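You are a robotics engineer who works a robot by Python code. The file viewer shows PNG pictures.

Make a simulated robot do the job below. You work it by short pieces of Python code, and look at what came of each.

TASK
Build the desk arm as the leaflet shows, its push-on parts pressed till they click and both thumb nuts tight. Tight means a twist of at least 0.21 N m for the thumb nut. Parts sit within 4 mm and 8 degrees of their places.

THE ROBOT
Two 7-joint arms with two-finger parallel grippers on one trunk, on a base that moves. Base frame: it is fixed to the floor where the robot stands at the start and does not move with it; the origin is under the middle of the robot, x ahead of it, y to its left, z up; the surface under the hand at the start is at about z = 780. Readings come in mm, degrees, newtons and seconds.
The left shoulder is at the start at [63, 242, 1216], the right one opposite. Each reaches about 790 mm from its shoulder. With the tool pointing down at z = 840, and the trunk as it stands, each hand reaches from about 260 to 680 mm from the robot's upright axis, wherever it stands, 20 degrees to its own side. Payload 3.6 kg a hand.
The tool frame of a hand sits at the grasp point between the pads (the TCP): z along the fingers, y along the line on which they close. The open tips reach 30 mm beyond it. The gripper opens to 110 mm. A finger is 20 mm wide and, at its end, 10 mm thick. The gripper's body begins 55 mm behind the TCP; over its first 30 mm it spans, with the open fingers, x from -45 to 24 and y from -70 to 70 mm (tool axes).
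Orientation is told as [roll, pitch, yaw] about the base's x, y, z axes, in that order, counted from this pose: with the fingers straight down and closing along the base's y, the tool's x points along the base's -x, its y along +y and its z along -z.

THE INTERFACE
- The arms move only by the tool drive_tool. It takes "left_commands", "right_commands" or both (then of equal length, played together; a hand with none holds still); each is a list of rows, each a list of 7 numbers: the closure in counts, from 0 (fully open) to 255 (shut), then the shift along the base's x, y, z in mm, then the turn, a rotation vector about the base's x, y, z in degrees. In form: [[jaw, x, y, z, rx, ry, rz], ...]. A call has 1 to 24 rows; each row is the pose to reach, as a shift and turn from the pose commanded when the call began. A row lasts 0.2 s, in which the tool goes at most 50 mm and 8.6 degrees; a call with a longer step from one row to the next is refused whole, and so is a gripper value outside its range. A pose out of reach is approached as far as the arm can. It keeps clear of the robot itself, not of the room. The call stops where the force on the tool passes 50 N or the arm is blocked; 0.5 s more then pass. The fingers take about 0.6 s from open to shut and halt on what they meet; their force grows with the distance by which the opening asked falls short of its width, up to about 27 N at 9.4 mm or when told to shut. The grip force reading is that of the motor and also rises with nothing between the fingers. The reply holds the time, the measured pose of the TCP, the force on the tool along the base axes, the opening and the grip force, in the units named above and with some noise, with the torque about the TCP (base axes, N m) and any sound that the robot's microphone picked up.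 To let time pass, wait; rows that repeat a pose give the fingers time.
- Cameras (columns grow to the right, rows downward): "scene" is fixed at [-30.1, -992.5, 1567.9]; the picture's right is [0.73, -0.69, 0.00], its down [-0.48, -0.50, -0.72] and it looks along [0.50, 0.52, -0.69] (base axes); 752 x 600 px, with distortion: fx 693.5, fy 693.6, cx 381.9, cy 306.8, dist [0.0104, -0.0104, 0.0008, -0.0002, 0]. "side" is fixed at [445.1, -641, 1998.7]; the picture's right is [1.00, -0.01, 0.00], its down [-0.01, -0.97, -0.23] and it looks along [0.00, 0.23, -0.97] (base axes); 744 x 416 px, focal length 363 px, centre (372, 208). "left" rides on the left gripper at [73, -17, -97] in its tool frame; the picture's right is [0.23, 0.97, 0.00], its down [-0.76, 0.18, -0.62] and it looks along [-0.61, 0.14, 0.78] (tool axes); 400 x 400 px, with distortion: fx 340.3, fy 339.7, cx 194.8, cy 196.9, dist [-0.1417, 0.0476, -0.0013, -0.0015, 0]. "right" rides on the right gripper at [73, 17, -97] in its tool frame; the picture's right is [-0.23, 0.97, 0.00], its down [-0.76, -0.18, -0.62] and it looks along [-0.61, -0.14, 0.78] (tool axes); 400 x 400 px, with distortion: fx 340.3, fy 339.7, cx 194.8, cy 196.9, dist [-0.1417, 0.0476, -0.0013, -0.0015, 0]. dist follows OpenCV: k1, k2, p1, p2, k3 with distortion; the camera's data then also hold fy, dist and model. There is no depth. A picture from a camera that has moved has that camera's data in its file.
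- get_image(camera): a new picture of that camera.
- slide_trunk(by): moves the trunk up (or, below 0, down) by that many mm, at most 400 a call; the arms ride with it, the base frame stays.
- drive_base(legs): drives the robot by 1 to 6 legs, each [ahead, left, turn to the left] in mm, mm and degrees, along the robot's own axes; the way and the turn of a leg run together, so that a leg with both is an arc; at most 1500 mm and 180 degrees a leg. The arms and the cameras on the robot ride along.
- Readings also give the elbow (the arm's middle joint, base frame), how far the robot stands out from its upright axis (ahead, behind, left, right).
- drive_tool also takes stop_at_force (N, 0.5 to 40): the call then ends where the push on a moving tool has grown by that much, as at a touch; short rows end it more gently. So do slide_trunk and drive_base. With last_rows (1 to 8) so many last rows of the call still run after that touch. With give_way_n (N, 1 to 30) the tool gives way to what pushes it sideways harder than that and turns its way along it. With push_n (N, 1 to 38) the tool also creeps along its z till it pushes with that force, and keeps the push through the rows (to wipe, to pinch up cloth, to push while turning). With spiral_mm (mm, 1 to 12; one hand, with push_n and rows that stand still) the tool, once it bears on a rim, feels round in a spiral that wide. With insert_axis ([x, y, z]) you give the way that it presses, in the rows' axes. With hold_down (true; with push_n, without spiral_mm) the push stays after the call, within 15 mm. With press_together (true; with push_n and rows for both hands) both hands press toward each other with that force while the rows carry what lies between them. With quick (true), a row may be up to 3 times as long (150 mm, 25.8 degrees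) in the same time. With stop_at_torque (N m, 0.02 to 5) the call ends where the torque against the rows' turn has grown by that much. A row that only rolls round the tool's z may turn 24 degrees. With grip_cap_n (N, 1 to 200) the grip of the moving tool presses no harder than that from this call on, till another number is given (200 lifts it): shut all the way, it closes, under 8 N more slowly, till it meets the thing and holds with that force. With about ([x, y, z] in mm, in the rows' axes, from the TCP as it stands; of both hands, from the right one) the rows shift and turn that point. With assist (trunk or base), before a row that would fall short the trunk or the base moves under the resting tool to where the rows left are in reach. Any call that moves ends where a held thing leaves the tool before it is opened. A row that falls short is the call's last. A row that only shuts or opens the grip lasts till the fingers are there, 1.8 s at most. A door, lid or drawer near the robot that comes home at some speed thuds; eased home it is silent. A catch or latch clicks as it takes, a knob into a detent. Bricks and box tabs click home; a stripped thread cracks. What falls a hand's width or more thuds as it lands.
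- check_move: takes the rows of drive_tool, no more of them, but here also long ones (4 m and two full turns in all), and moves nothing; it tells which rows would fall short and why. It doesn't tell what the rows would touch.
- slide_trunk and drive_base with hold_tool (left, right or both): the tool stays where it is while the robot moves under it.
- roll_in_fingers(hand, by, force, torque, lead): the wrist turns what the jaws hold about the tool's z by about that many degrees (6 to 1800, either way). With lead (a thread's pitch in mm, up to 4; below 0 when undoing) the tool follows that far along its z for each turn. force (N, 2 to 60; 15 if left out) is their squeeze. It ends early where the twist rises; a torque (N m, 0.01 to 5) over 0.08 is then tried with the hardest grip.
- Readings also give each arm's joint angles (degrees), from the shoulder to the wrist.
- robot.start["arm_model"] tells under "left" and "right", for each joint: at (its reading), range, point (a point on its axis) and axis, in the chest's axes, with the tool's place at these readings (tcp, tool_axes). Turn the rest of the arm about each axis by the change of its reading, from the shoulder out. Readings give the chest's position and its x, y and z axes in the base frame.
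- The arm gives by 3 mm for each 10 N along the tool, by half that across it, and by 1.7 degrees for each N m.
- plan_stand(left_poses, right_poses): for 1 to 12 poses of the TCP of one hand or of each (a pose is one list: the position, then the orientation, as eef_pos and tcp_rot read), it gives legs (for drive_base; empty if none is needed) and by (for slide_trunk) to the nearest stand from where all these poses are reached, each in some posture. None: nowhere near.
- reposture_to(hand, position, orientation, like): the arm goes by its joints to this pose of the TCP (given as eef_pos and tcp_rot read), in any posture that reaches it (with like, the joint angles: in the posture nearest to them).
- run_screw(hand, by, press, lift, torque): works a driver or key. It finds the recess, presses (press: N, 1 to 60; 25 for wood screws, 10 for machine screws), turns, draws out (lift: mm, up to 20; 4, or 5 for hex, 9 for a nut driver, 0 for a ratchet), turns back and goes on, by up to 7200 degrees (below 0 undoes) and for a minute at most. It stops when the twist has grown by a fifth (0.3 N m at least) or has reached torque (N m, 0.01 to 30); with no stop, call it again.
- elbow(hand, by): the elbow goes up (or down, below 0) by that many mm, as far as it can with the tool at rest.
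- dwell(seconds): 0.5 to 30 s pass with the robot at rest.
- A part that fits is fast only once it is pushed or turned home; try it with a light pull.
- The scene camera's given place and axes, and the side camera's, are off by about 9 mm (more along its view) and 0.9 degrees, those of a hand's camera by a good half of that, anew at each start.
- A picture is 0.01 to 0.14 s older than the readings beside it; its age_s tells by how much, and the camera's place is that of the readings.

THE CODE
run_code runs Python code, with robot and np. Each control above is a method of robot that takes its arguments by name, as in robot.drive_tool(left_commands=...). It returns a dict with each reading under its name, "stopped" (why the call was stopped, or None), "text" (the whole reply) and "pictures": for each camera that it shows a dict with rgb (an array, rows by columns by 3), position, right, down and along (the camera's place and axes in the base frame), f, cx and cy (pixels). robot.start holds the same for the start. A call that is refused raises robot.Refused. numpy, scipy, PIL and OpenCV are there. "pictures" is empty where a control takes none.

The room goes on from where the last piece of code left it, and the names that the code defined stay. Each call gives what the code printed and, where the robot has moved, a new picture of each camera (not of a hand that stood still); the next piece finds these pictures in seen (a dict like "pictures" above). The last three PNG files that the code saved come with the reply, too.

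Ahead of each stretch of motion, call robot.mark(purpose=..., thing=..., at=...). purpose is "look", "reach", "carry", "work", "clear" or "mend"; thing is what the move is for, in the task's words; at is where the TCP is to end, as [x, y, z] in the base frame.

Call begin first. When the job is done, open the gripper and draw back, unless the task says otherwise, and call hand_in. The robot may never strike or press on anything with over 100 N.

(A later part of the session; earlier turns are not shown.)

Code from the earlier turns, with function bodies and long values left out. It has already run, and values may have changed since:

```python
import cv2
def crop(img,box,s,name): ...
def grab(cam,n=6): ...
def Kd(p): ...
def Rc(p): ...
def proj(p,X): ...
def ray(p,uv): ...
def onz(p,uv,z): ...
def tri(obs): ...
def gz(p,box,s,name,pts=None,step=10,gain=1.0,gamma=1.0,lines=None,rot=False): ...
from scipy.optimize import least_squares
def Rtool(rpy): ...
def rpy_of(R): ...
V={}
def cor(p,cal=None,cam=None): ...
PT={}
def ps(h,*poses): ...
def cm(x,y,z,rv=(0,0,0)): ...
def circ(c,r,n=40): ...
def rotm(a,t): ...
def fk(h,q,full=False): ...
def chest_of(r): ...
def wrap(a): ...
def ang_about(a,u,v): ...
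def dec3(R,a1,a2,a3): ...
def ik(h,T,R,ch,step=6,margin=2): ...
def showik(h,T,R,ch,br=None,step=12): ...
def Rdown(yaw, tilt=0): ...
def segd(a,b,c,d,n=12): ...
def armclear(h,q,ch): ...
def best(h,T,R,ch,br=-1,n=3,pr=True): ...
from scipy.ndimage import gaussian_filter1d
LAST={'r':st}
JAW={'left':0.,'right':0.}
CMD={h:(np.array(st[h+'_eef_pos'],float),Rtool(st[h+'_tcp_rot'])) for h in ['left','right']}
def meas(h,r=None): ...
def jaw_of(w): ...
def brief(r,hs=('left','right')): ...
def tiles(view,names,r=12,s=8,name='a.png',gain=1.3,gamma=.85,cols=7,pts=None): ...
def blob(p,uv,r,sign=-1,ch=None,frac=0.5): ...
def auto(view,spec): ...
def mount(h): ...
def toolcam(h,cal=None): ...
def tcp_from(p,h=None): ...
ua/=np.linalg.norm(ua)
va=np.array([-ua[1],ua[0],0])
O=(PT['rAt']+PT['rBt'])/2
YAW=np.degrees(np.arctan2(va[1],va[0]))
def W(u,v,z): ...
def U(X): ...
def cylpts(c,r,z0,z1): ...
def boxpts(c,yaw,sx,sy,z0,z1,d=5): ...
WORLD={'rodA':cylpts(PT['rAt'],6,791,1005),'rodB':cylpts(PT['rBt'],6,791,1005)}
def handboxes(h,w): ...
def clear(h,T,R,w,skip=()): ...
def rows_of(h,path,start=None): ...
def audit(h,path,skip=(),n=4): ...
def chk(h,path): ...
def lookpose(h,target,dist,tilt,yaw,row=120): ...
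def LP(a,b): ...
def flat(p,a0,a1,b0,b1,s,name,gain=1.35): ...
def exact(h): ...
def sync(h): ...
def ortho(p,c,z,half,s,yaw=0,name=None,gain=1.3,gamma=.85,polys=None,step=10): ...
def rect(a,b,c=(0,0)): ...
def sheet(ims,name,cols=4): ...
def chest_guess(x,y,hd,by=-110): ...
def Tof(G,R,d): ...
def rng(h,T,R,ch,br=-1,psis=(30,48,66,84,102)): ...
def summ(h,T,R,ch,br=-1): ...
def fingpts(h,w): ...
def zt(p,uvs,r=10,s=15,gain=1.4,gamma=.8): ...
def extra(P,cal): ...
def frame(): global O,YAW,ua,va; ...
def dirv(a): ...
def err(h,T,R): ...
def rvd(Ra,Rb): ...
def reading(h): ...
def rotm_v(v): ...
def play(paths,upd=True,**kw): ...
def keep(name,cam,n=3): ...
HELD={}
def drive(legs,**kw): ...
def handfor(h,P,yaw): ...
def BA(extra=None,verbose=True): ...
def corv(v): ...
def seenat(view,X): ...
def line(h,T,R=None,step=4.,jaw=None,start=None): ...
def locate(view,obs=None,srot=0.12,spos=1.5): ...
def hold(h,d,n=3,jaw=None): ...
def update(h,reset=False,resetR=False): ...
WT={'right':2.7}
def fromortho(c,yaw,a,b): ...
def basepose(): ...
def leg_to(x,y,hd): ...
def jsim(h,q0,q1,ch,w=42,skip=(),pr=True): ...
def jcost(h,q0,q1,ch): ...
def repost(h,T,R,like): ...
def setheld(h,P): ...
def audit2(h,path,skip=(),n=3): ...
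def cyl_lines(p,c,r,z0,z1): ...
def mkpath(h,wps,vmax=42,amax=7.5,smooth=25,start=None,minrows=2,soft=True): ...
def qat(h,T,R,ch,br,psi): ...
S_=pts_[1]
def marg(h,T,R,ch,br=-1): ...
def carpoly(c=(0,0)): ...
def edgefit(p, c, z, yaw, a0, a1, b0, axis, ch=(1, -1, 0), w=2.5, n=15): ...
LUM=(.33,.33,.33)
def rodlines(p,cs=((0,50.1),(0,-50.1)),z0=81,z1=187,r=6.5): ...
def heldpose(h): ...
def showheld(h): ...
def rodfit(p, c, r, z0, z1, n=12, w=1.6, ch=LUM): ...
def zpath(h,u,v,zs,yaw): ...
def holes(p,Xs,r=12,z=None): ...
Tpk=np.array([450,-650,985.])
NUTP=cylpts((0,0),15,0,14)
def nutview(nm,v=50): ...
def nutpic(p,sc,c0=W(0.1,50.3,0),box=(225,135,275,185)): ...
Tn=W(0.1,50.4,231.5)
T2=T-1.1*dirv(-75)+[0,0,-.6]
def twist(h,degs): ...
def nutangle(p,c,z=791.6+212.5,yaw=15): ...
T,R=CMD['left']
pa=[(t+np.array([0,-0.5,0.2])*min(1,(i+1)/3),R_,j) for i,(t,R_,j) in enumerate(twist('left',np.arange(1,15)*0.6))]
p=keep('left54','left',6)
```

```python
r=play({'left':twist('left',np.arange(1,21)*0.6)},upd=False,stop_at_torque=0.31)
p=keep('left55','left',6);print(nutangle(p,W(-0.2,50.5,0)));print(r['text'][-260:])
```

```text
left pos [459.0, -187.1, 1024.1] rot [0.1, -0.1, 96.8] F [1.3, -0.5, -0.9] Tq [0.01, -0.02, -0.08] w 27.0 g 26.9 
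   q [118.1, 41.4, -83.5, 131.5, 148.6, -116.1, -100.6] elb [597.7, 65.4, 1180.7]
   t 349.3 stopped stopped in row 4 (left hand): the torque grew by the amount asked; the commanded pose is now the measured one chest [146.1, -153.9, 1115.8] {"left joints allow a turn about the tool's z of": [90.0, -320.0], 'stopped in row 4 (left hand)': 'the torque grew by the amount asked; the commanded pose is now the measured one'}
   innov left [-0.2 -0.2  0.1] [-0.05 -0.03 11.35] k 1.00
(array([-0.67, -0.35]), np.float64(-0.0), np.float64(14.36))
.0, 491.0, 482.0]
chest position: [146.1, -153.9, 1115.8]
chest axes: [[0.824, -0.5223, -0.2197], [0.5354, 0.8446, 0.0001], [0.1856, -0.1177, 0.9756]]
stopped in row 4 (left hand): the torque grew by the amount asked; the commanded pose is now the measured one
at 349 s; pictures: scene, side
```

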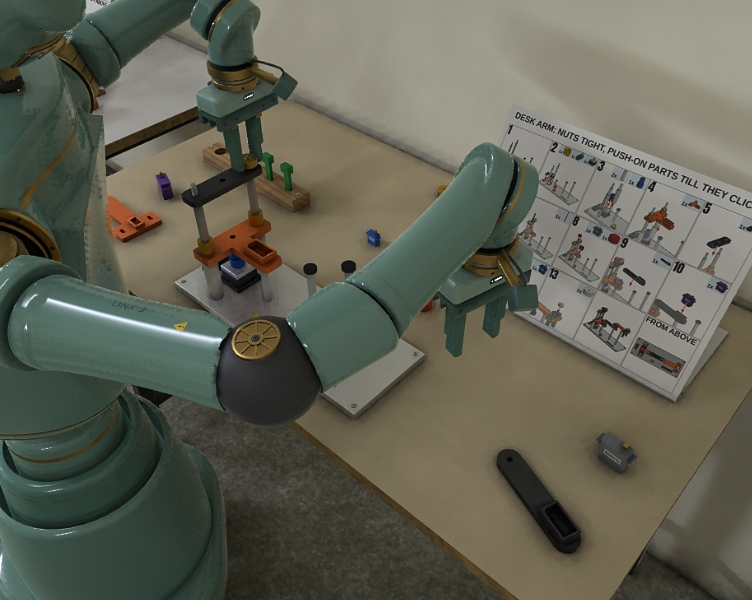

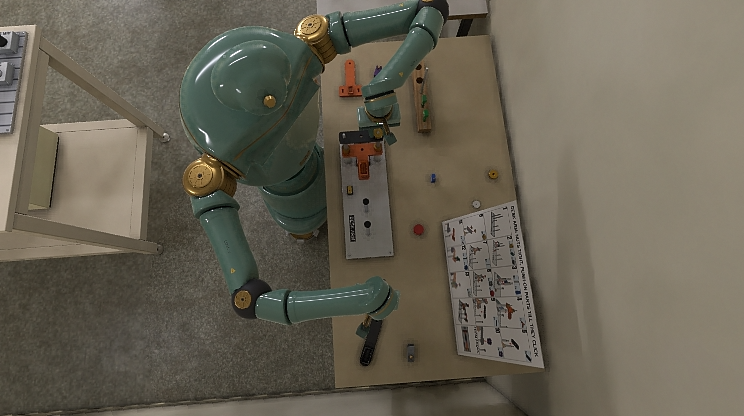

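```python
WORLD['nutB']=cylpts(W(0,50,0),15,791.6+198,791.6+213)
sd=keep('side56','side',4);sc=keep('scene56','scene',4);cp,cR=chest_of(LAST['r'])
def ell(z,a,b,x0=0):
    t=np.linspace(0,2*np.pi,50);return cp+np.c_[x0+a*np.cos(t),b*np.sin(t),np.full(50,z)]@cR.T
E=[ell(-100,130,180),ell(-250,130,160),ell(-350,130,150)]
a=gz(sd,(160,0,420,260),3.2,None,lines=[proj(sd,e) for e in E],step=20,gain=1.3);b=gz(sc,(0,80,330,480),2.1,None,lines=[proj(sc,e) for e in E],step=20,gain=1.3)
sheet([a,b],'a.png',2)
TnR=np.r_[PT['nutR'][:2],813]
for st in [(85,-140,-45),(90,-170,-42),(92,-200,-38),(95,-230,-35),(95,-260,-32)]:
    c=chest_guess(*st,-103);print(st,marg('left',TnR,Rdown(270),c),marg('left',TnR+[0,0,50],Rdown(270),c),'S',(c[0]+c[1]@S_).round(),marg('right',Tpk,Rdown(80),c))
```

```text
(85, -140, -45) (23, 583) (28, 576) S [ 325.  -38. 1111.] (33, 543)
(90, -170, -42) (27, 577) (31, 570) S [ 324.  -55. 1111.] (31, 511)
(92, -200, -38) (26, 579) (30, 572) S [ 318.  -69. 1111.] (30, 478)
(95, -230, -35) (27, 577) (31, 570) S [ 314.  -88. 1111.] (28, 450)
(95, -260, -32) (25, 580) (30, 573) S [ 306. -106. 1111.] (28, 427)
at 349 s; pictures: a.png
```

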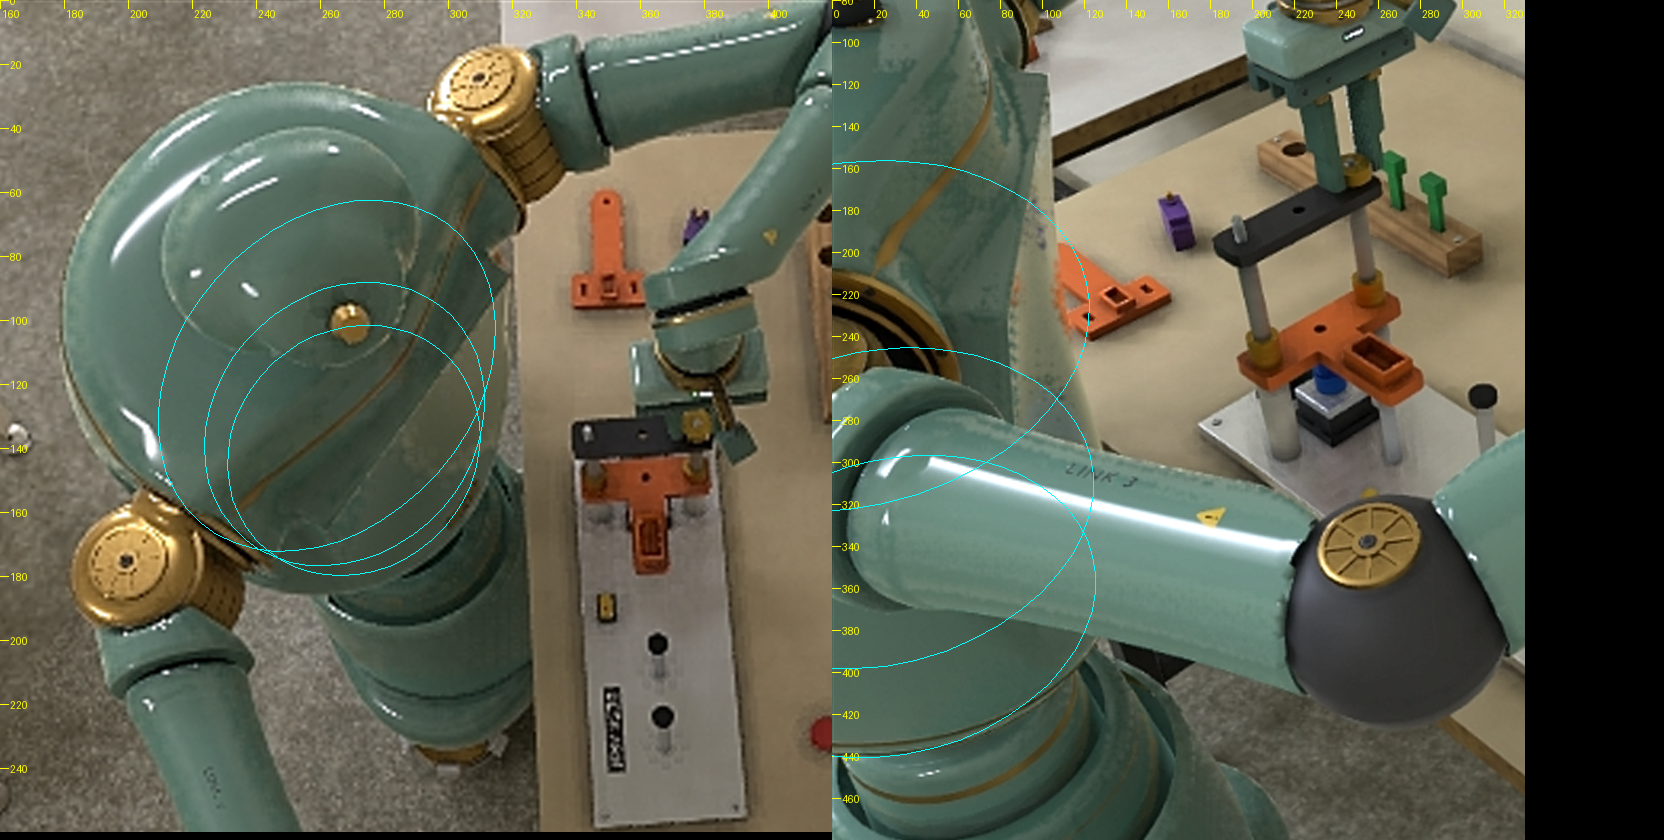

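```python
X,res=tri([(sd,np.array([319,85.])),(sc,np.array([102.5,115.]))]);print(X.round(),res,(cR.T@(X-cp)).round())
Fl={'nutA':(W(0,-50,255),270),'nutA2':(W(0,-50,231),180),'purP':([462,137,835],90),'purQ':(W(183,0,185),90),'faP':([362,120,812],90),'faQ':(W(260,0,235),90),'g1':([620,0,870],90),'gQ':(W(305,30,260),90)}
Fr={'grP':([554,-820,830],90),'grQ':(W(72,0,150),94),'redP':([593,-439,812],90),'redQ':(W(0,0,255),90),'uaP':([437,-780,812],60),'uaQ':(W(140,0,185),94),'blP':([648,-262,820],90),'blQ':(W(305,0,225),94)}
for st in [(70,-270,0),(70,-240,0),(60,-260,-5),(75,-290,5),(50,-260,0)]:
    c=chest_guess(*st,-103);print(st);print('  L',{k:marg('left',T_,Rdown(y),c) for k,(T_,y) in Fl.items()});print('  R',{k:marg('right',T_,Rdown(y),c) for k,(T_,y) in Fr.items()})
```

```text
[ 299.  -91. 1097.] [array([0.2, 0.2]), array([-0.6, -0.2])] [ 97. 135.   3.]
(70, -270, 0)
  L {'nutA': (9, 283), 'nutA2': (6, 273), 'purP': (18, 348), 'purQ': (17, 432), 'faP': (5, 267), 'faQ': (3, 507), 'g1': (17, 456), 'gQ': (-1, 565)}
  R {'grP': (53, 503), 'grQ': (24, 350), 'redP': (48, 445), 'redQ': (17, 420), 'uaP': (35, 396), 'uaQ': (15, 314), 'blP': (24, 551), 'blQ': (8, 280)}
(70, -240, 0)
  L {'nutA': (13, 301), 'nutA2': (11, 292), 'purP': (11, 335), 'purQ': (12, 456), 'faP': (2, 252), 'faQ': (-1, 532), 'g1': (14, 455), 'gQ': (-1, 589)}
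  R {'grP': (52, 522), 'grQ': (19, 330), 'redP': (47, 441), 'redQ': (16, 398), 'uaP': (40, 417), 'uaQ': (12, 298), 'blP': (30, 538), 'blQ': (8, 279)}
(60, -260, -5)
  L {'nutA': (7, 276), 'nutA2': (5, 266), 'purP': (17, 339), 'purQ': (22, 426), 'faP': (4, 259), 'faQ': (8, 502), 'g1': (13, 445), 'gQ': (-1, 560)}
  R {'grP': (51, 529), 'grQ': (29, 371), 'redP': (51, 475), 'redQ': (17, 437), 'uaP': (41, 419), 'uaQ': (21, 338), 'blP': (14, 577), 'blQ': (14, 309)}
(75, -290, 5)
  L {'nutA': (10, 287), 'nutA2': (7, 278), 'purP': (21, 368), 'purQ': (15, 432), 'faP': (9, 286), 'faQ': (1, 505), 'g1': (19, 473), 'gQ': (-1, 563)}
  R {'grP': (53, 477), 'grQ': (22, 341), 'redP': (42, 422), 'redQ': (17, 414), 'uaP': (28, 371), 'uaQ': (13, 301), 'blP': (31, 533), 'blQ': (3, 257)}
(50, -260, 0)
  L {'nutA': (13, 302), 'nutA2': (11, 293), 'purP': (16, 361), 'purQ': (16, 452), 'faP': (7, 277), 'faQ': (1, 525), 'g1': (19, 475), 'gQ': (-1, 583)}
  R {'grP': (52, 524), 'grQ': (26, 358), 'redP': (53, 463), 'redQ': (17, 424), 'uaP': (40, 416), 'uaQ': (18, 325), 'blP': (23, 564), 'blQ': (12, 298)}
at 349 s; pictures: none, as the robot has not moved
```

```python
Fl={'nutA':(W(0,-50,255),270),'nutA2':(W(0,-50,231),180),'purP':([462,137,835],90),'purQ':(W(183,0,185),90),'faP':([362,120,812],90),'faQ':(W(250,0,235),90),'g1':([620,0,870],90),'gQ':(W(305,30,260),90),'blP':([648,-262,820],90),'blQ':(W(305,0,225),94)}
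def margany(h,T,c,Rf):
    return max(marg(h,T,R_,c) for R_ in Rf)
for st in [(35,-270,-12),(20,-290,-10),(30,-250,-15),(10,-330,-8),(20,-240,-20),(10,-300,-14)]:
    c=chest_guess(*st,-103);print(st);print('  L',{k:marg('left',T_,Rdown(y),c) for k,(T_,y) in Fl.items()},'horn',[marg('left',[780,-348,812],Rdown(-25,t),c) for t in(-30,-40)]);print('  R',{k:marg('right',T_,Rdown(y),c) for k,(T_,y) in Fr.items()})
print(Rdown(-25,-30)[:,2],Rdown(-25,30)[:,2])
```

```text
(35, -270, -12)
  L {'nutA': (4, 259), 'nutA2': (1, 248), 'purP': (19, 350), 'purQ': (29, 404), 'faP': (7, 274), 'faQ': (21, 470), 'g1': (14, 445), 'gQ': (10, 537), 'blP': (7, 521), 'blQ': (11, 516)} horn [(18, 588), (33, 567)]
  R {'grP': (34, 565), 'grQ': (21, 425), 'redP': (34, 531), 'redQ': (8, 486), 'uaP': (50, 451), 'uaQ': (29, 395), 'blP': (-1, 634), 'blQ': (22, 364)}
(20, -290, -10)
  L {'nutA': (5, 268), 'nutA2': (3, 257), 'purP': (22, 377), 'purQ': (29, 406), 'faP': (12, 298), 'faQ': (22, 470), 'g1': (19, 470), 'gQ': (11, 537), 'blP': (12, 536), 'blQ': (12, 515)} horn [(-1, 602), (25, 580)]
  R {'grP': (36, 561), 'grQ': (19, 442), 'redP': (32, 540), 'redQ': (6, 503), 'uaP': (48, 446), 'uaQ': (29, 409), 'blP': (-1, 647), 'blQ': (22, 372)}
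(30, -250, -15)
  L {'nutA': (4, 262), 'nutA2': (2, 251), 'purP': (16, 339), 'purQ': (29, 410), 'faP': (4, 262), 'faQ': (22, 477), 'g1': (11, 438), 'gQ': (11, 543), 'blP': (6, 521), 'blQ': (11, 523)} horn [(18, 588), (33, 567)]
  R {'grP': (17, 589), 'grQ': (21, 429), 'redP': (30, 547), 'redQ': (8, 487), 'uaP': (56, 476), 'uaQ': (29, 402), 'blP': (-1, 644), 'blQ': (22, 381)}
(10, -330, -8)
  L {'nutA': (5, 268), 'nutA2': (3, 257), 'purP': (30, 411), 'purQ': (29, 393), 'faP': (20, 333), 'faQ': (21, 454), 'g1': (27, 493), 'gQ': (16, 520), 'blP': (13, 541), 'blQ': (17, 496)} horn [(-1, 605), (22, 583)]
  R {'grP': (44, 544), 'grQ': (14, 468), 'redP': (29, 550), 'redQ': (0, 531), 'uaP': (43, 428), 'uaQ': (27, 431), 'blP': (-1, 666), 'blQ': (22, 380)}
(20, -240, -20)
  L {'nutA': (3, 254), 'nutA2': (0, 243), 'purP': (17, 335), 'purQ': (29, 402), 'faP': (4, 260), 'faQ': (22, 469), 'g1': (11, 431), 'gQ': (16, 536), 'blP': (4, 512), 'blQ': (17, 516)} horn [(25, 580), (37, 558)]
  R {'grP': (-1, 621), 'grQ': (16, 452), 'redP': (19, 577), 'redQ': (4, 505), 'uaP': (55, 506), 'uaQ': (28, 428), 'blP': (-1, 671), 'blQ': (22, 412)}
(10, -300, -14)
  L {'nutA': (3, 255), 'nutA2': (0, 244), 'purP': (26, 384), 'purQ': (29, 388), 'faP': (14, 308), 'faQ': (21, 451), 'g1': (21, 468), 'gQ': (19, 518), 'blP': (11, 525), 'blQ': (20, 495)} horn [(17, 590), (32, 568)]
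  R {'grP': (26, 578), 'grQ': (12, 472), 'redP': (21, 570), 'redQ': (-1, 531), 'uaP': (53, 462), 'uaQ': (24, 439), 'blP': (-1, 678), 'blQ': (22, 400)}
[ 0.45 -0.21 -0.87] [-0.45  0.21 -0.87]
at 349 s; pictures: none, as the robot has not moved
```

```python
T,R=CMD['left'];Tm=np.array([770,-225,925.])
p1=[(T,R,jaw_of(44))];JAW['left']=jaw_of(44)
pB=mkpath('left',[(T+[2,0,32],Rdown(104),None),(np.array([560,-200,1040.]),Rdown(160),None),(Tm,Rdown(262),None)],smooth=16,vmax=45,amax=8.4)
JAW['left']=255;audit('left',p1+pB,('rodB',),n=6);chk('left',p1+pB);print(len(pB))
for st in [(79,-112,-32.4),(90,-170,-42)]: rng('left',Tm,Rdown(262),chest_guess(*st,-103),psis=(66,78))
```

```text
left 25 rows; clearance [('top', (4.3, 'tip1', 0)), ('nutB', (6.0, 'tip1', 1)), ('stB', (14.5, 'tip1', 4)), ('wall', (103.8, 'wrist', 24)), ('nutR', (108.1, 'tip1', 24)), ('table', (114.7, 'tip1', 24))]
check: every row is in reach
24
left [ 770. -225.  925.] psi [42] [150]
     66 [ 116.   30. -118.   61.  139.  -93.  -12.] [ 597.    2. 1164.] m25 c152
     78 [ 110.   32. -104.   61.  132. -101.   -7.] [ 602.    9. 1139.] m32 c128
left [ 770. -225.  925.] psi [-30] [126]
     66 [-47. 124.  46.  87. 133. -87.  -9.] [ 621.   12. 1188.] m19 c110
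     66 [ 133.   56. -134.   87.  133.  -87.   -9.] [ 621.   12. 1188.] m13 c110
     78 [-60. 119.  66.  87. 129. -98.  -2.] [ 625.   23. 1151.] m6 c110
     78 [ 120.   61. -114.   87.  129.  -98.   -2.] [ 625.   23. 1151.] m33 c110
at 349 s; pictures: scene, side
```

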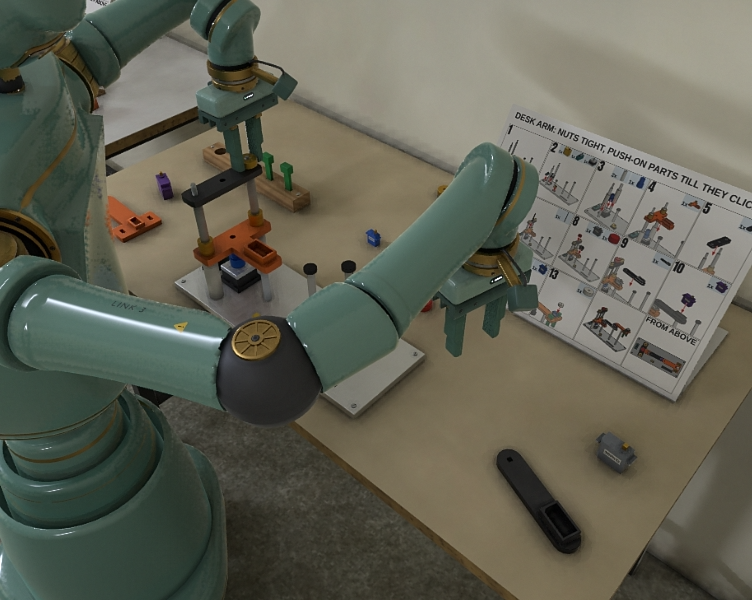

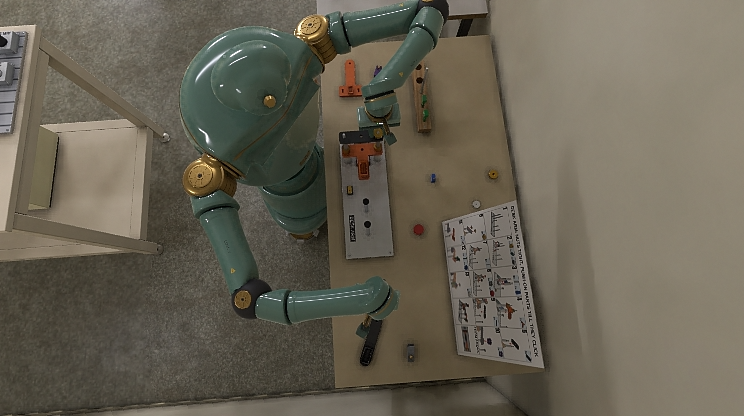

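```python
robot.mark(purpose='clear',thing='thumb nut',at=[float(x) for x in pB[3][0].round()])
r=play({'left':p1+pB[:4]},upd=False)
robot.mark(purpose='reach',thing='second thumb nut',at=[float(x) for x in TnR.round()])
r=play({'left':pB[4:]})
lg=leg_to(88,-170,-42);print(lg)
r=drive([lg],hold_tool='both');print(basepose())
```

```text
left pos [494.0, -191.6, 1051.1] rot [0.3, 0.1, 124.0] F [-0.6, -0.3, 0.3] Tq [0.0, -0.01, 0.0] w 44.1 g 0.1 
   q [125.8, 43.6, -89.3, 124.1, 151.5, -115.1, -84.0] elb [586.5, 84.8, 1207.8]
   t 351.0 stopped None chest [145.8, -153.8, 1115.9] {"left joints allow a turn about the tool's z of": [110.0, -300.0]}
left pos [769.9, -226.7, 925.1] rot [-0.2, 0.4, -97.6] F [-0.6, 1.0, 0.9] Tq [-0.05, 0.03, 0.03] w 44.1 g 0.0 
   q [115.0, 29.5, -116.2, 60.2, 137.8, -94.4, -10.6] elb [597.6, 0.5, 1162.3]
   t 355.5 stopped None chest [145.2, -153.6, 1117.4] {"left joints allow a turn about the tool's z of": [170.0, -190.0]}
   innov left [ 0.1 -1.3 -0.1] [0.39 0.1  0.46] k 0.67
[42.0, -41.1, -9.6]
left pos [768.5, -227.3, 925.2] rot [0.0, 0.1, -97.7] F [0.7, -0.2, 0.1] Tq [0.0, -0.02, 0.06] w 44.1 g 0.0 
   q [125.0, 59.0, -122.1, 86.1, 130.4, -93.8, -4.8] elb [620.9, 18.0, 1165.9]
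right pos [449.3, -650.4, 985.2] rot [0.1, -0.2, 79.8] F [0.5, -0.4, -0.8] Tq [-0.04, -0.03, 0.01] w 46.9 g 0.0 
   q [106.0, 21.5, -83.7, 75.0, 133.0, -121.3, -26.3] elb [164.0, -681.4, 1132.6]
   t 357.8 stopped None chest [146.2, -223.4, 1116.8] {}
[87.8, -172.6, -42.2] [651.0, 291.0, 567.0, 399.0]
(array([  88.14, -171.18]), np.float64(-41.96804760703895))
at 358 s; pictures: scene, left, side
```

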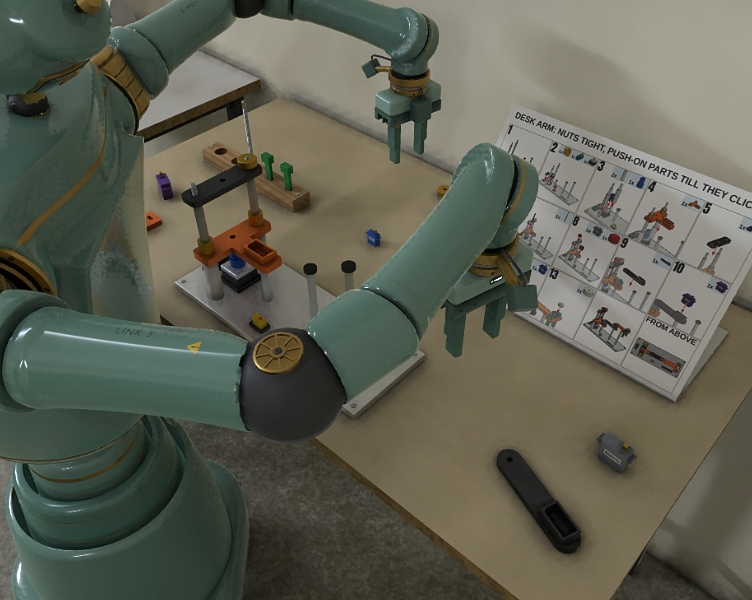

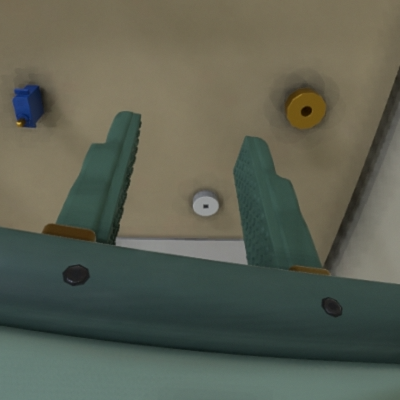

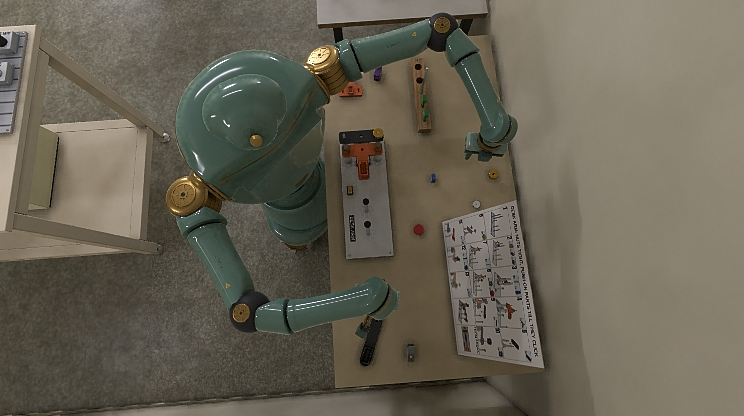

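```python
p=keep('left57','left',8);uv=blob(p,proj(p,PT['nutR'])[0],9,-1);cN=onz(p,[uv],794.5)[0];print(cN,PT['nutR'])
na=nutangle(p,cN,794.0,90);print(na)
a=ortho(p,cN,794.5,24,14,90,polys=[[(15*np.cos(t),15*np.sin(t)) for t in np.radians(na[1]+15+np.arange(13)*30)]],step=5)
b=ortho(p,PT['horn'],790.6,24,14,YAW,step=5,gain=1);c=ortho(p,PT['bluesp'],806,30,11,YAW,step=5,gain=1.6)
sheet([a,b,c],'a.png',2)
```

```text
[ 857.1  -248.67  794.5 ] [ 857.57 -248.75  795.61]
(array([ 0.13, -0.15]), np.float64(9.3), np.float64(14.58))
at 358 s; pictures: a.png
```

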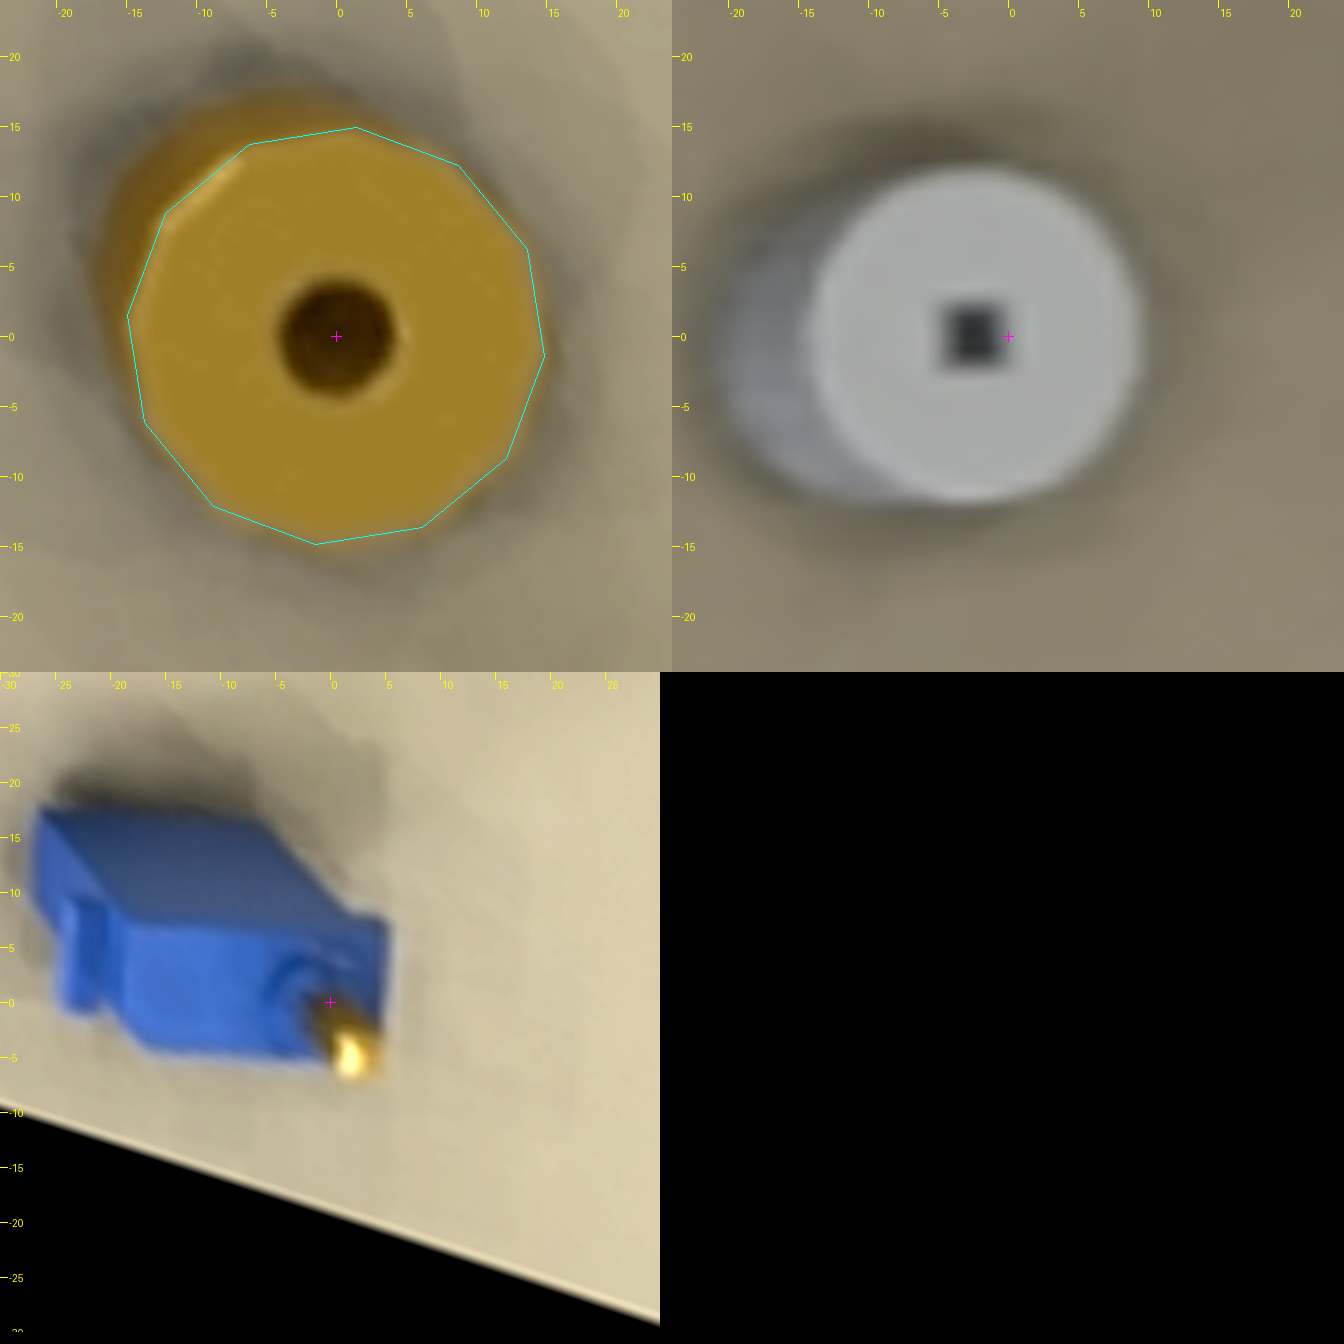

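```python
TnR=np.r_[cN[0]+.1,cN[1]-.1,813.2];RnR=Rdown(279.3)
pa=mkpath('left',[(TnR+[-6,2,42],RnR,44),(TnR+[0,0,14],RnR,42),(TnR,RnR,40)],vmax=36,smooth=10);audit('left',pa);chk('left',pa)
r=play({'left':pa+[(TnR,RnR,255)]});p=keep('left58','left',5)
uv=blob(p,proj(p,cN)[0],18,-1);cN2=onz(p,[uv],794.5)[0];T,R=CMD['left'];print(cN2,(R.T@(cN2-T)).round(2),uv,nutangle(p,cN2,794,90))
```

```text
left 9 rows; clearance [('table', (2.9, 'tip1', 8)), ('nutR', (4.7, 'tip1', 6)), ('wall', (24.1, 'wrist', 8)), ('leaflet', (112.0, 'wrist', 1))]
check: every row is in reach
left pos [857.7, -248.2, 812.6] rot [-0.1, 0.1, -80.9] F [-0.1, 0.0, 0.5] Tq [-0.02, -0.01, 0.01] w 28.5 g 26.7 
   q [100.5, 40.7, -116.2, 42.9, 133.9, -83.5, -15.6] elb [632.7, -88.6, 1090.5]
   t 360.2 stopped None chest [146.5, -223.2, 1116.7] {"left joints allow a turn about the tool's z of": [160.0, -190.0]}
   innov left [ 0.8  0.9 -0.9] [ 0.1   0.1  -0.06] k 0.72
[ 857.93 -249.24  794.5 ] [-1.18  0.   18.02] [188.53 159.88] (array([ 0.04, -0.41]), np.float64(12.3), np.float64(14.77))
at 360 s; pictures: scene, left, side
```

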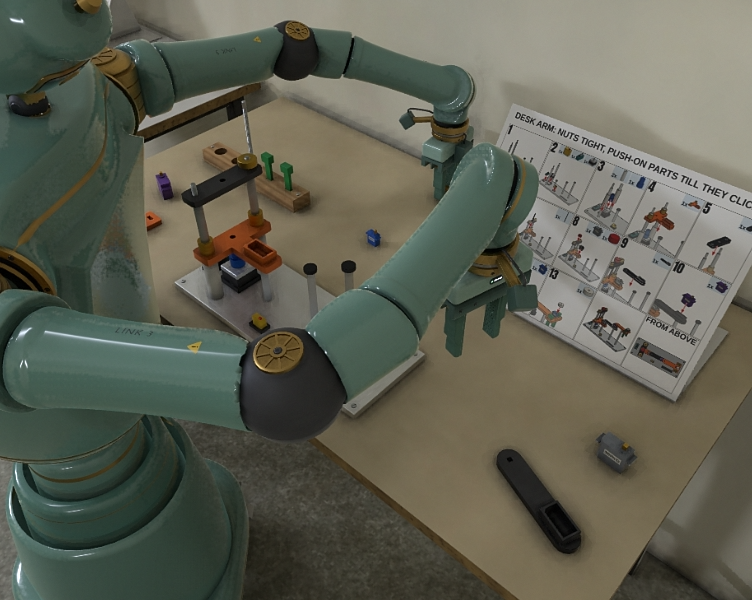

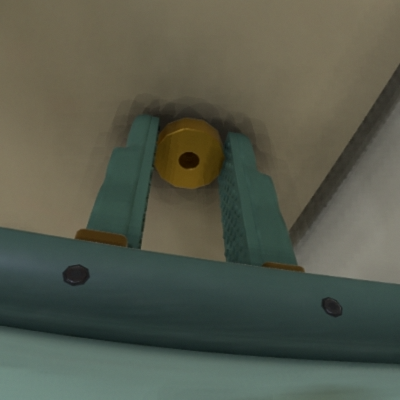

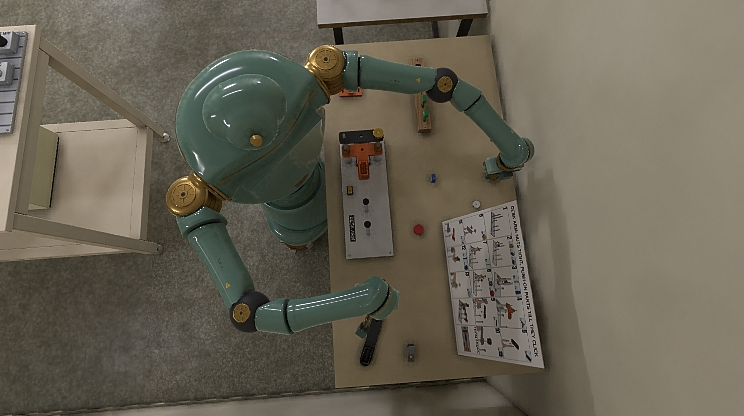

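```python
T,R=CMD['left'];P=np.r_[cN2[:2],780.4];Rp=rotm([0,0,1],np.radians(279.3))
HELD['left']={'R':R.T@Rp,'p':R.T@(P-T)};setheld('left',NUTP);WORLD.pop('nutR');print(HELD['left']['p'])
Tm=np.array([590,-170,1055.]);F1=(58,-240,0)
for f in(0,.33,.66,1):
    c=chest_guess(88+(F1[0]-88)*f,-171+(F1[1]+171)*f,-42*(1-f),-102);print(marg('left',Tm,Rdown(275),c),marg('right',*CMD['right'],c))
rng('left',W(0,-50,237),Rdown(274),c,psis=(54,66,78))
pa=mkpath('left',[(T+[-6,0,45],None,None),(Tm,Rdown(275),None)],smooth=25)
audit2('left',pa);chk('left',pa)
robot.mark(purpose='carry',thing='second thumb nut',at=[float(x) for x in W(0,-50,237).round()])
r=play({'left':pa})
lg=leg_to(*F1);print(lg);r=drive([lg],hold_tool='both');print(basepose())
```

```text
[-1.2   0.02 32.12]
(5, 320) (31, 512)
(14, 368) (28, 450)
(16, 424) (28, 394)
(18, 486) (23, 345)
left [ 358. -194. 1029.] psi [30] [102]
     54 [ 146.   19. -104.  131.  147.  -79.   36.] [ 380.   77. 1317.] m13 c154
     66 [135.  21. -94. 131. 146. -91.  47.] [ 411.   85. 1273.] m13 c154
     78 [ 124.   21.  -84.  131.  147. -105.   58.] [ 436.   85. 1224.] m13 c154
left 14 rows; clearance [('table', (9.6, 'tip1', 0)), ('wall', (24.7, 'wrist', 0)), ('leaflet', (94.1, 'wrist', 1)), ('nutB', (109.8, 'tip-1', 13))]
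   held [('wall', (68.9, 0)), ('nutB', (104.6, 13)), ('top', (107.9, 13))]
check: every row is in reach
left pos [589.4, -170.0, 1055.6] rot [0.1, -0.3, -85.0] F [0.5, 0.2, -0.7] Tq [0.0, -0.03, -0.02] w 28.5 g 26.8 
   q [149.1, 75.9, -113.7, 127.4, 155.6, -125.2, 52.3] elb [577.8, 114.4, 1180.6]
   t 363.5 stopped None chest [145.8, -221.1, 1120.3] {"left joints allow a turn about the tool's z of": [230.0, -120.0]}
   innov left [-1.   0.6  0.3] [-0.22 -0.21  0.11] k 0.63
[-3.4, -78.4, 42.0]
left pos [590.4, -171.0, 1055.7] rot [0.0, -0.1, -85.0] F [-0.6, -0.4, -1.2] Tq [0.0, -0.02, 0.02] w 28.5 g 27.0 
   q [124.0, 19.0, -97.1, 83.5, 147.2, -112.8, 15.7] elb [434.9, 73.4, 1222.0]
right pos [449.4, -650.6, 985.0] rot [-0.3, -0.4, 80.2] F [0.1, 0.2, 0.1] Tq [-0.01, 0.01, 0.02] w 46.9 g 0.0 
   q [110.8, 86.9, -86.7, 121.7, 139.4, -123.2, -1.9] elb [200.7, -793.7, 1123.8]
   t 369.9 stopped None chest [134.3, -241.2, 1119.5] {}
[57.3, -242.0, 0.1] [592.0, 308.0, 383.0, 617.0]
(array([  57.09, -241.33]), np.float64(0.09740273134101439))
at 370 s; pictures: scene, left, side
```

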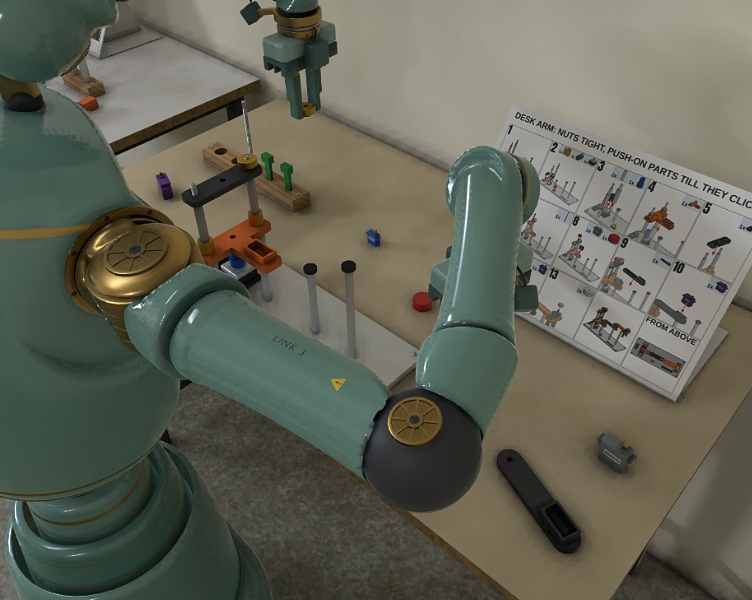

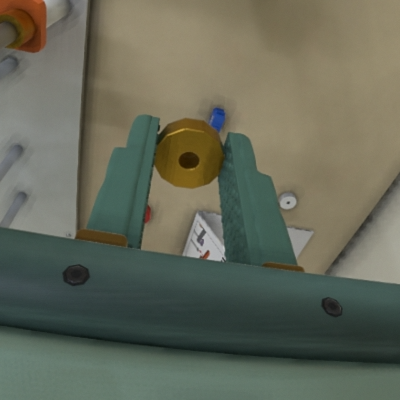

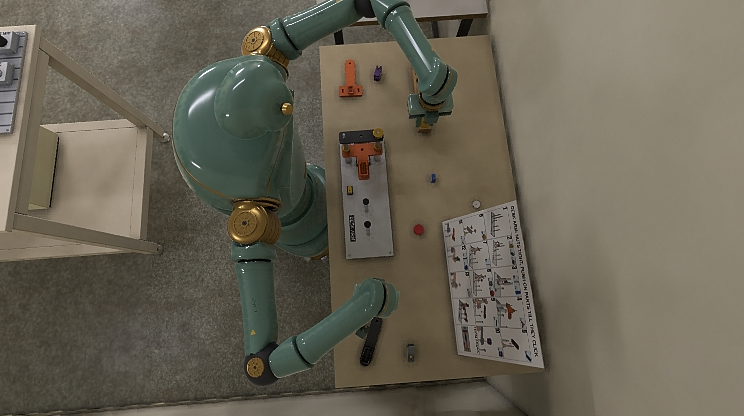

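```python
NY=308;Th,Rh=handfor('left',W(0,-50,216+4),NY)
pa=mkpath('left',[(Th+[40,4,14],Rdown(302),None),(Th+[0,0,8],Rh,None),(Th,Rh,None)],smooth=14,vmax=38)
audit2('left',pa,('rodA','rodB'));chk('left',pa)
chk('left',pa[::2]+[(Th-[0,0,17],rotm([0,0,1],-np.radians(d))@Rh,255) for d in range(20,241,20)])
r=play({'left':pa});showheld('left');p=keep('left59','left',6);P,Rp=heldpose('left')
tpoly2=[[(a,b+50) for a,b in rect(36,132)],circ((0,0,0),4)[:,:2],circ((0,50,0),4.4)[:,:2]]
ortho(p,W(0,-50,0),791.6+198.3,60,8,YAW,'a.png',polys=tpoly2,gain=1.8)
```

```text
left 11 rows; clearance [('stA', (6.1, 'tip1', 10)), ('stB', (19.4, 'tip1', 4)), ('nutB', (22.2, 'tip-1', 3)), ('top', (23.8, 'tip1', 10))]
   held [('stA', (10.1, 8)), ('stB', (17.2, 4)), ('nutB', (20.0, 3))]
check: every row is in reach
check: left hand would fall short: row 17 (row 17: joint 1, 5, 7 at its end (1 is at the shoulder); short by 1.0 mm and 6.0 degrees; another posture of the arm reaches the last pose; with assist the robot looks for a place from which the rows are in reach)
left pos [357.6, -194.1, 1044.2] rot [0.1, 0.0, -52.1] F [-0.3, -0.6, -0.9] Tq [-0.01, 0.02, -0.01] w 28.5 g 27.0 
   q [144.2, 20.6, -99.9, 130.3, 149.3, -84.3, 72.3] elb [381.2, 82.8, 1313.2]
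   t 372.3 stopped None chest [134.2, -241.2, 1119.5] {"left joints allow a turn about the tool's z of": [290.0, -130.0]}
   innov left [-0.5 -0.1 -0. ] [ 0.07 -0.07  0.02] k 0.72
held at [  0.03 -50.32 219.99] yaw err 33.94 tilt(u,v) deg [ 0.04 -0.05]
at 372 s; pictures: scene, left, side, a.png
```

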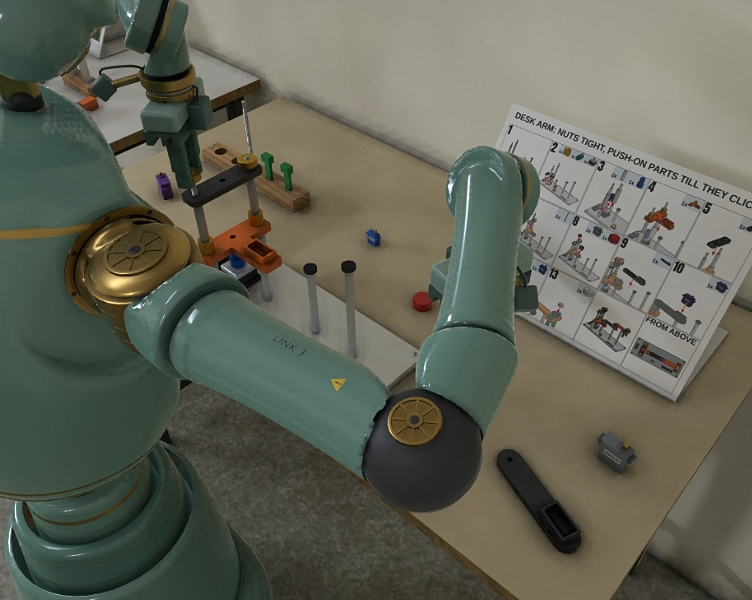

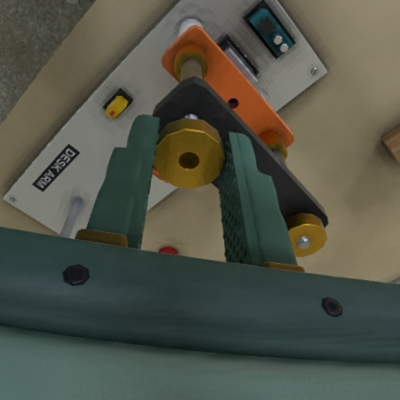

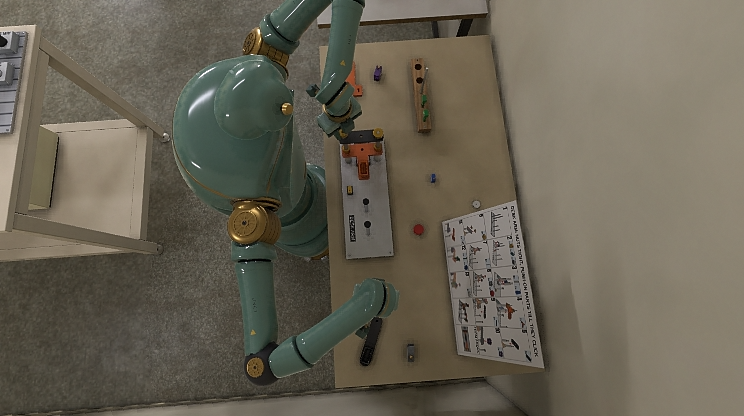

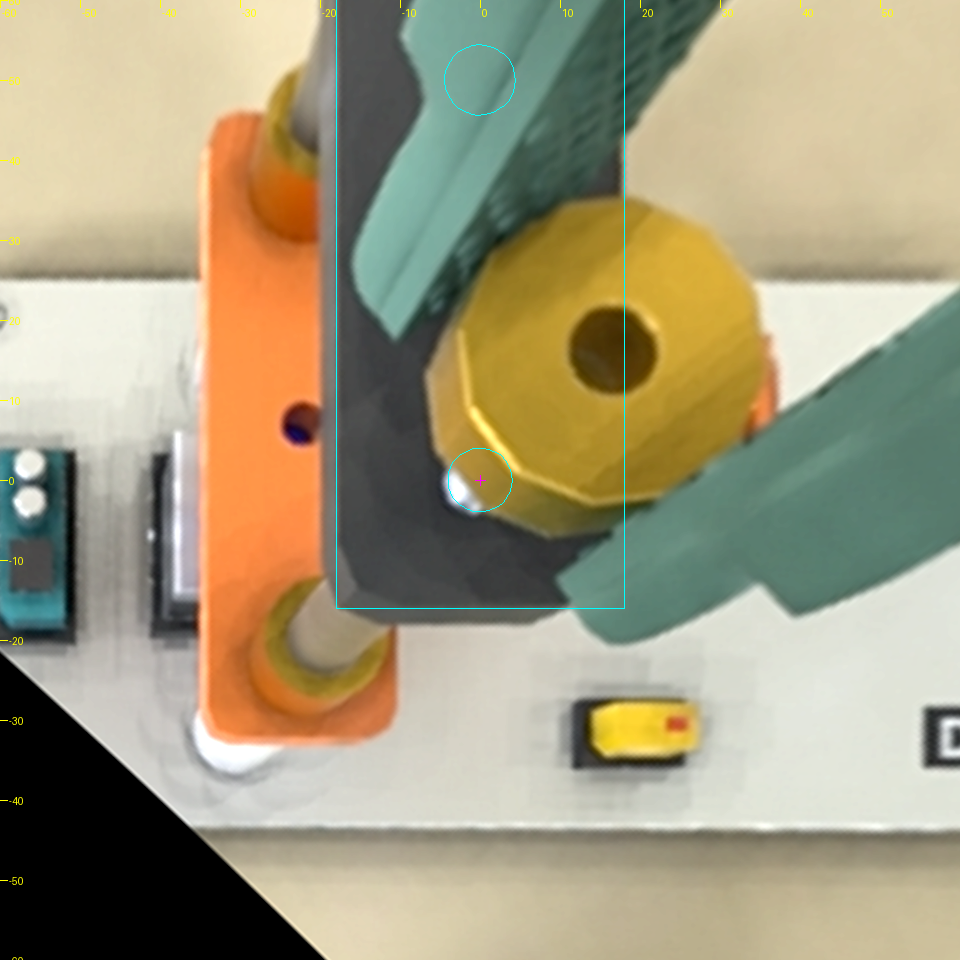

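```python
o,nn=rodfit(p,W(0,-50,0),6.9,791.6+125,791.6+148,5);print('rod',o[:,1:].round(2).T,(nn@ua).round(2),(nn@va).round(2))
print('far edge',edgefit(p,O,791.6+198.3,YAW,-13,-8,18,1,LUM,w=1.5,n=6),'near lower edge',edgefit(p,O,791.6+188.3,YAW,-55,0,-18,1,LUM,w=1.5),'end lower',edgefit(p,O,791.6+188.3,YAW,0,9,-66,0,LUM,w=1.5))
uv=blob(p,proj(p,P+[0,0,14])[0],18,-1);print('nut',U(onz(p,[uv],P[2]+14.1)))
sheet([ortho(p,W(0,50,0),791.6+216,20,18,YAW,polys=[circ((0,0,0),3)[:,:2]],step=5),ortho(p,W(0,-50,0),791.6+198.3,20,18,YAW,polys=[circ((0,0,0),4)[:,:2]],step=5)],'a.png',2)
```

```text
rod [[ 0.29  0.28  0.46  0.13 -1.  ]
 [ 7.17  7.09  7.63  7.91  7.11]] -0.71 0.7
far edge (17.8, 1.24, 0.03) near lower edge (-17.87, -0.37, 0.13) end lower (-65.66, -0.28, 0.03)
nut [[  0.07 -50.26 234.09]]
at 372 s; pictures: a.png
```

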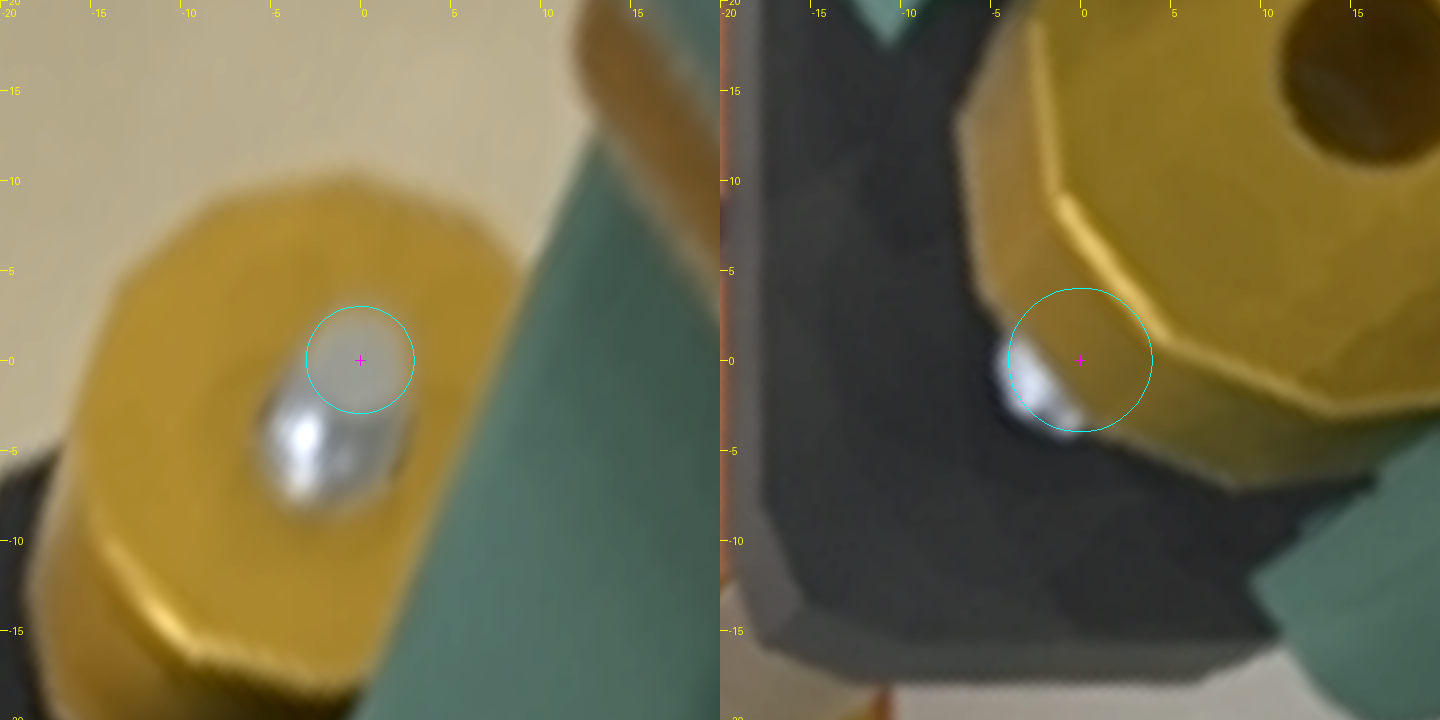

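```python
WT['left']=0.3
pa=zpath('left',-0.15,-49.9,[219,217.5,216,214.5,212.5,210,207.5,205.7,204.3,203,201.8,200.6],NY)
r=play({'left':pa},stop_at_force=4);showheld('left')
```

```text
left pos [356.8, -192.5, 1027.8] rot [0.1, -0.1, -52.2] F [0.8, -1.8, -1.6] Tq [-0.01, -0.01, 0.01] w 27.2 g 26.9 
   q [142.4, 20.3, -101.3, 131.9, 145.4, -82.2, 73.2] elb [384.6, 83.9, 1304.0]
   t 375.1 stopped stopped in row 11 (left hand): the force on the tool changed by as much as was asked; the commanded pose now lies on the row's line, as far along as the tool got chest [134.4, -241.5, 1119.4] {"left joints allow a turn about the tool's z of": [300.0, -130.0], 'stopped in row 11 (left hand)': "the force on the tool changed by as much as was asked; the commanded pose now lies on the row's line, as far along as the tool got"}
   innov left [-0.8  1.3  3.3] [ 0.03 -0.15 -0.05] k 1.00
held at [ -1.53 -50.6  203.94] yaw err 33.90 tilt(u,v) deg [ 0.01 -0.08]
at 375 s; pictures: scene, left, side
```

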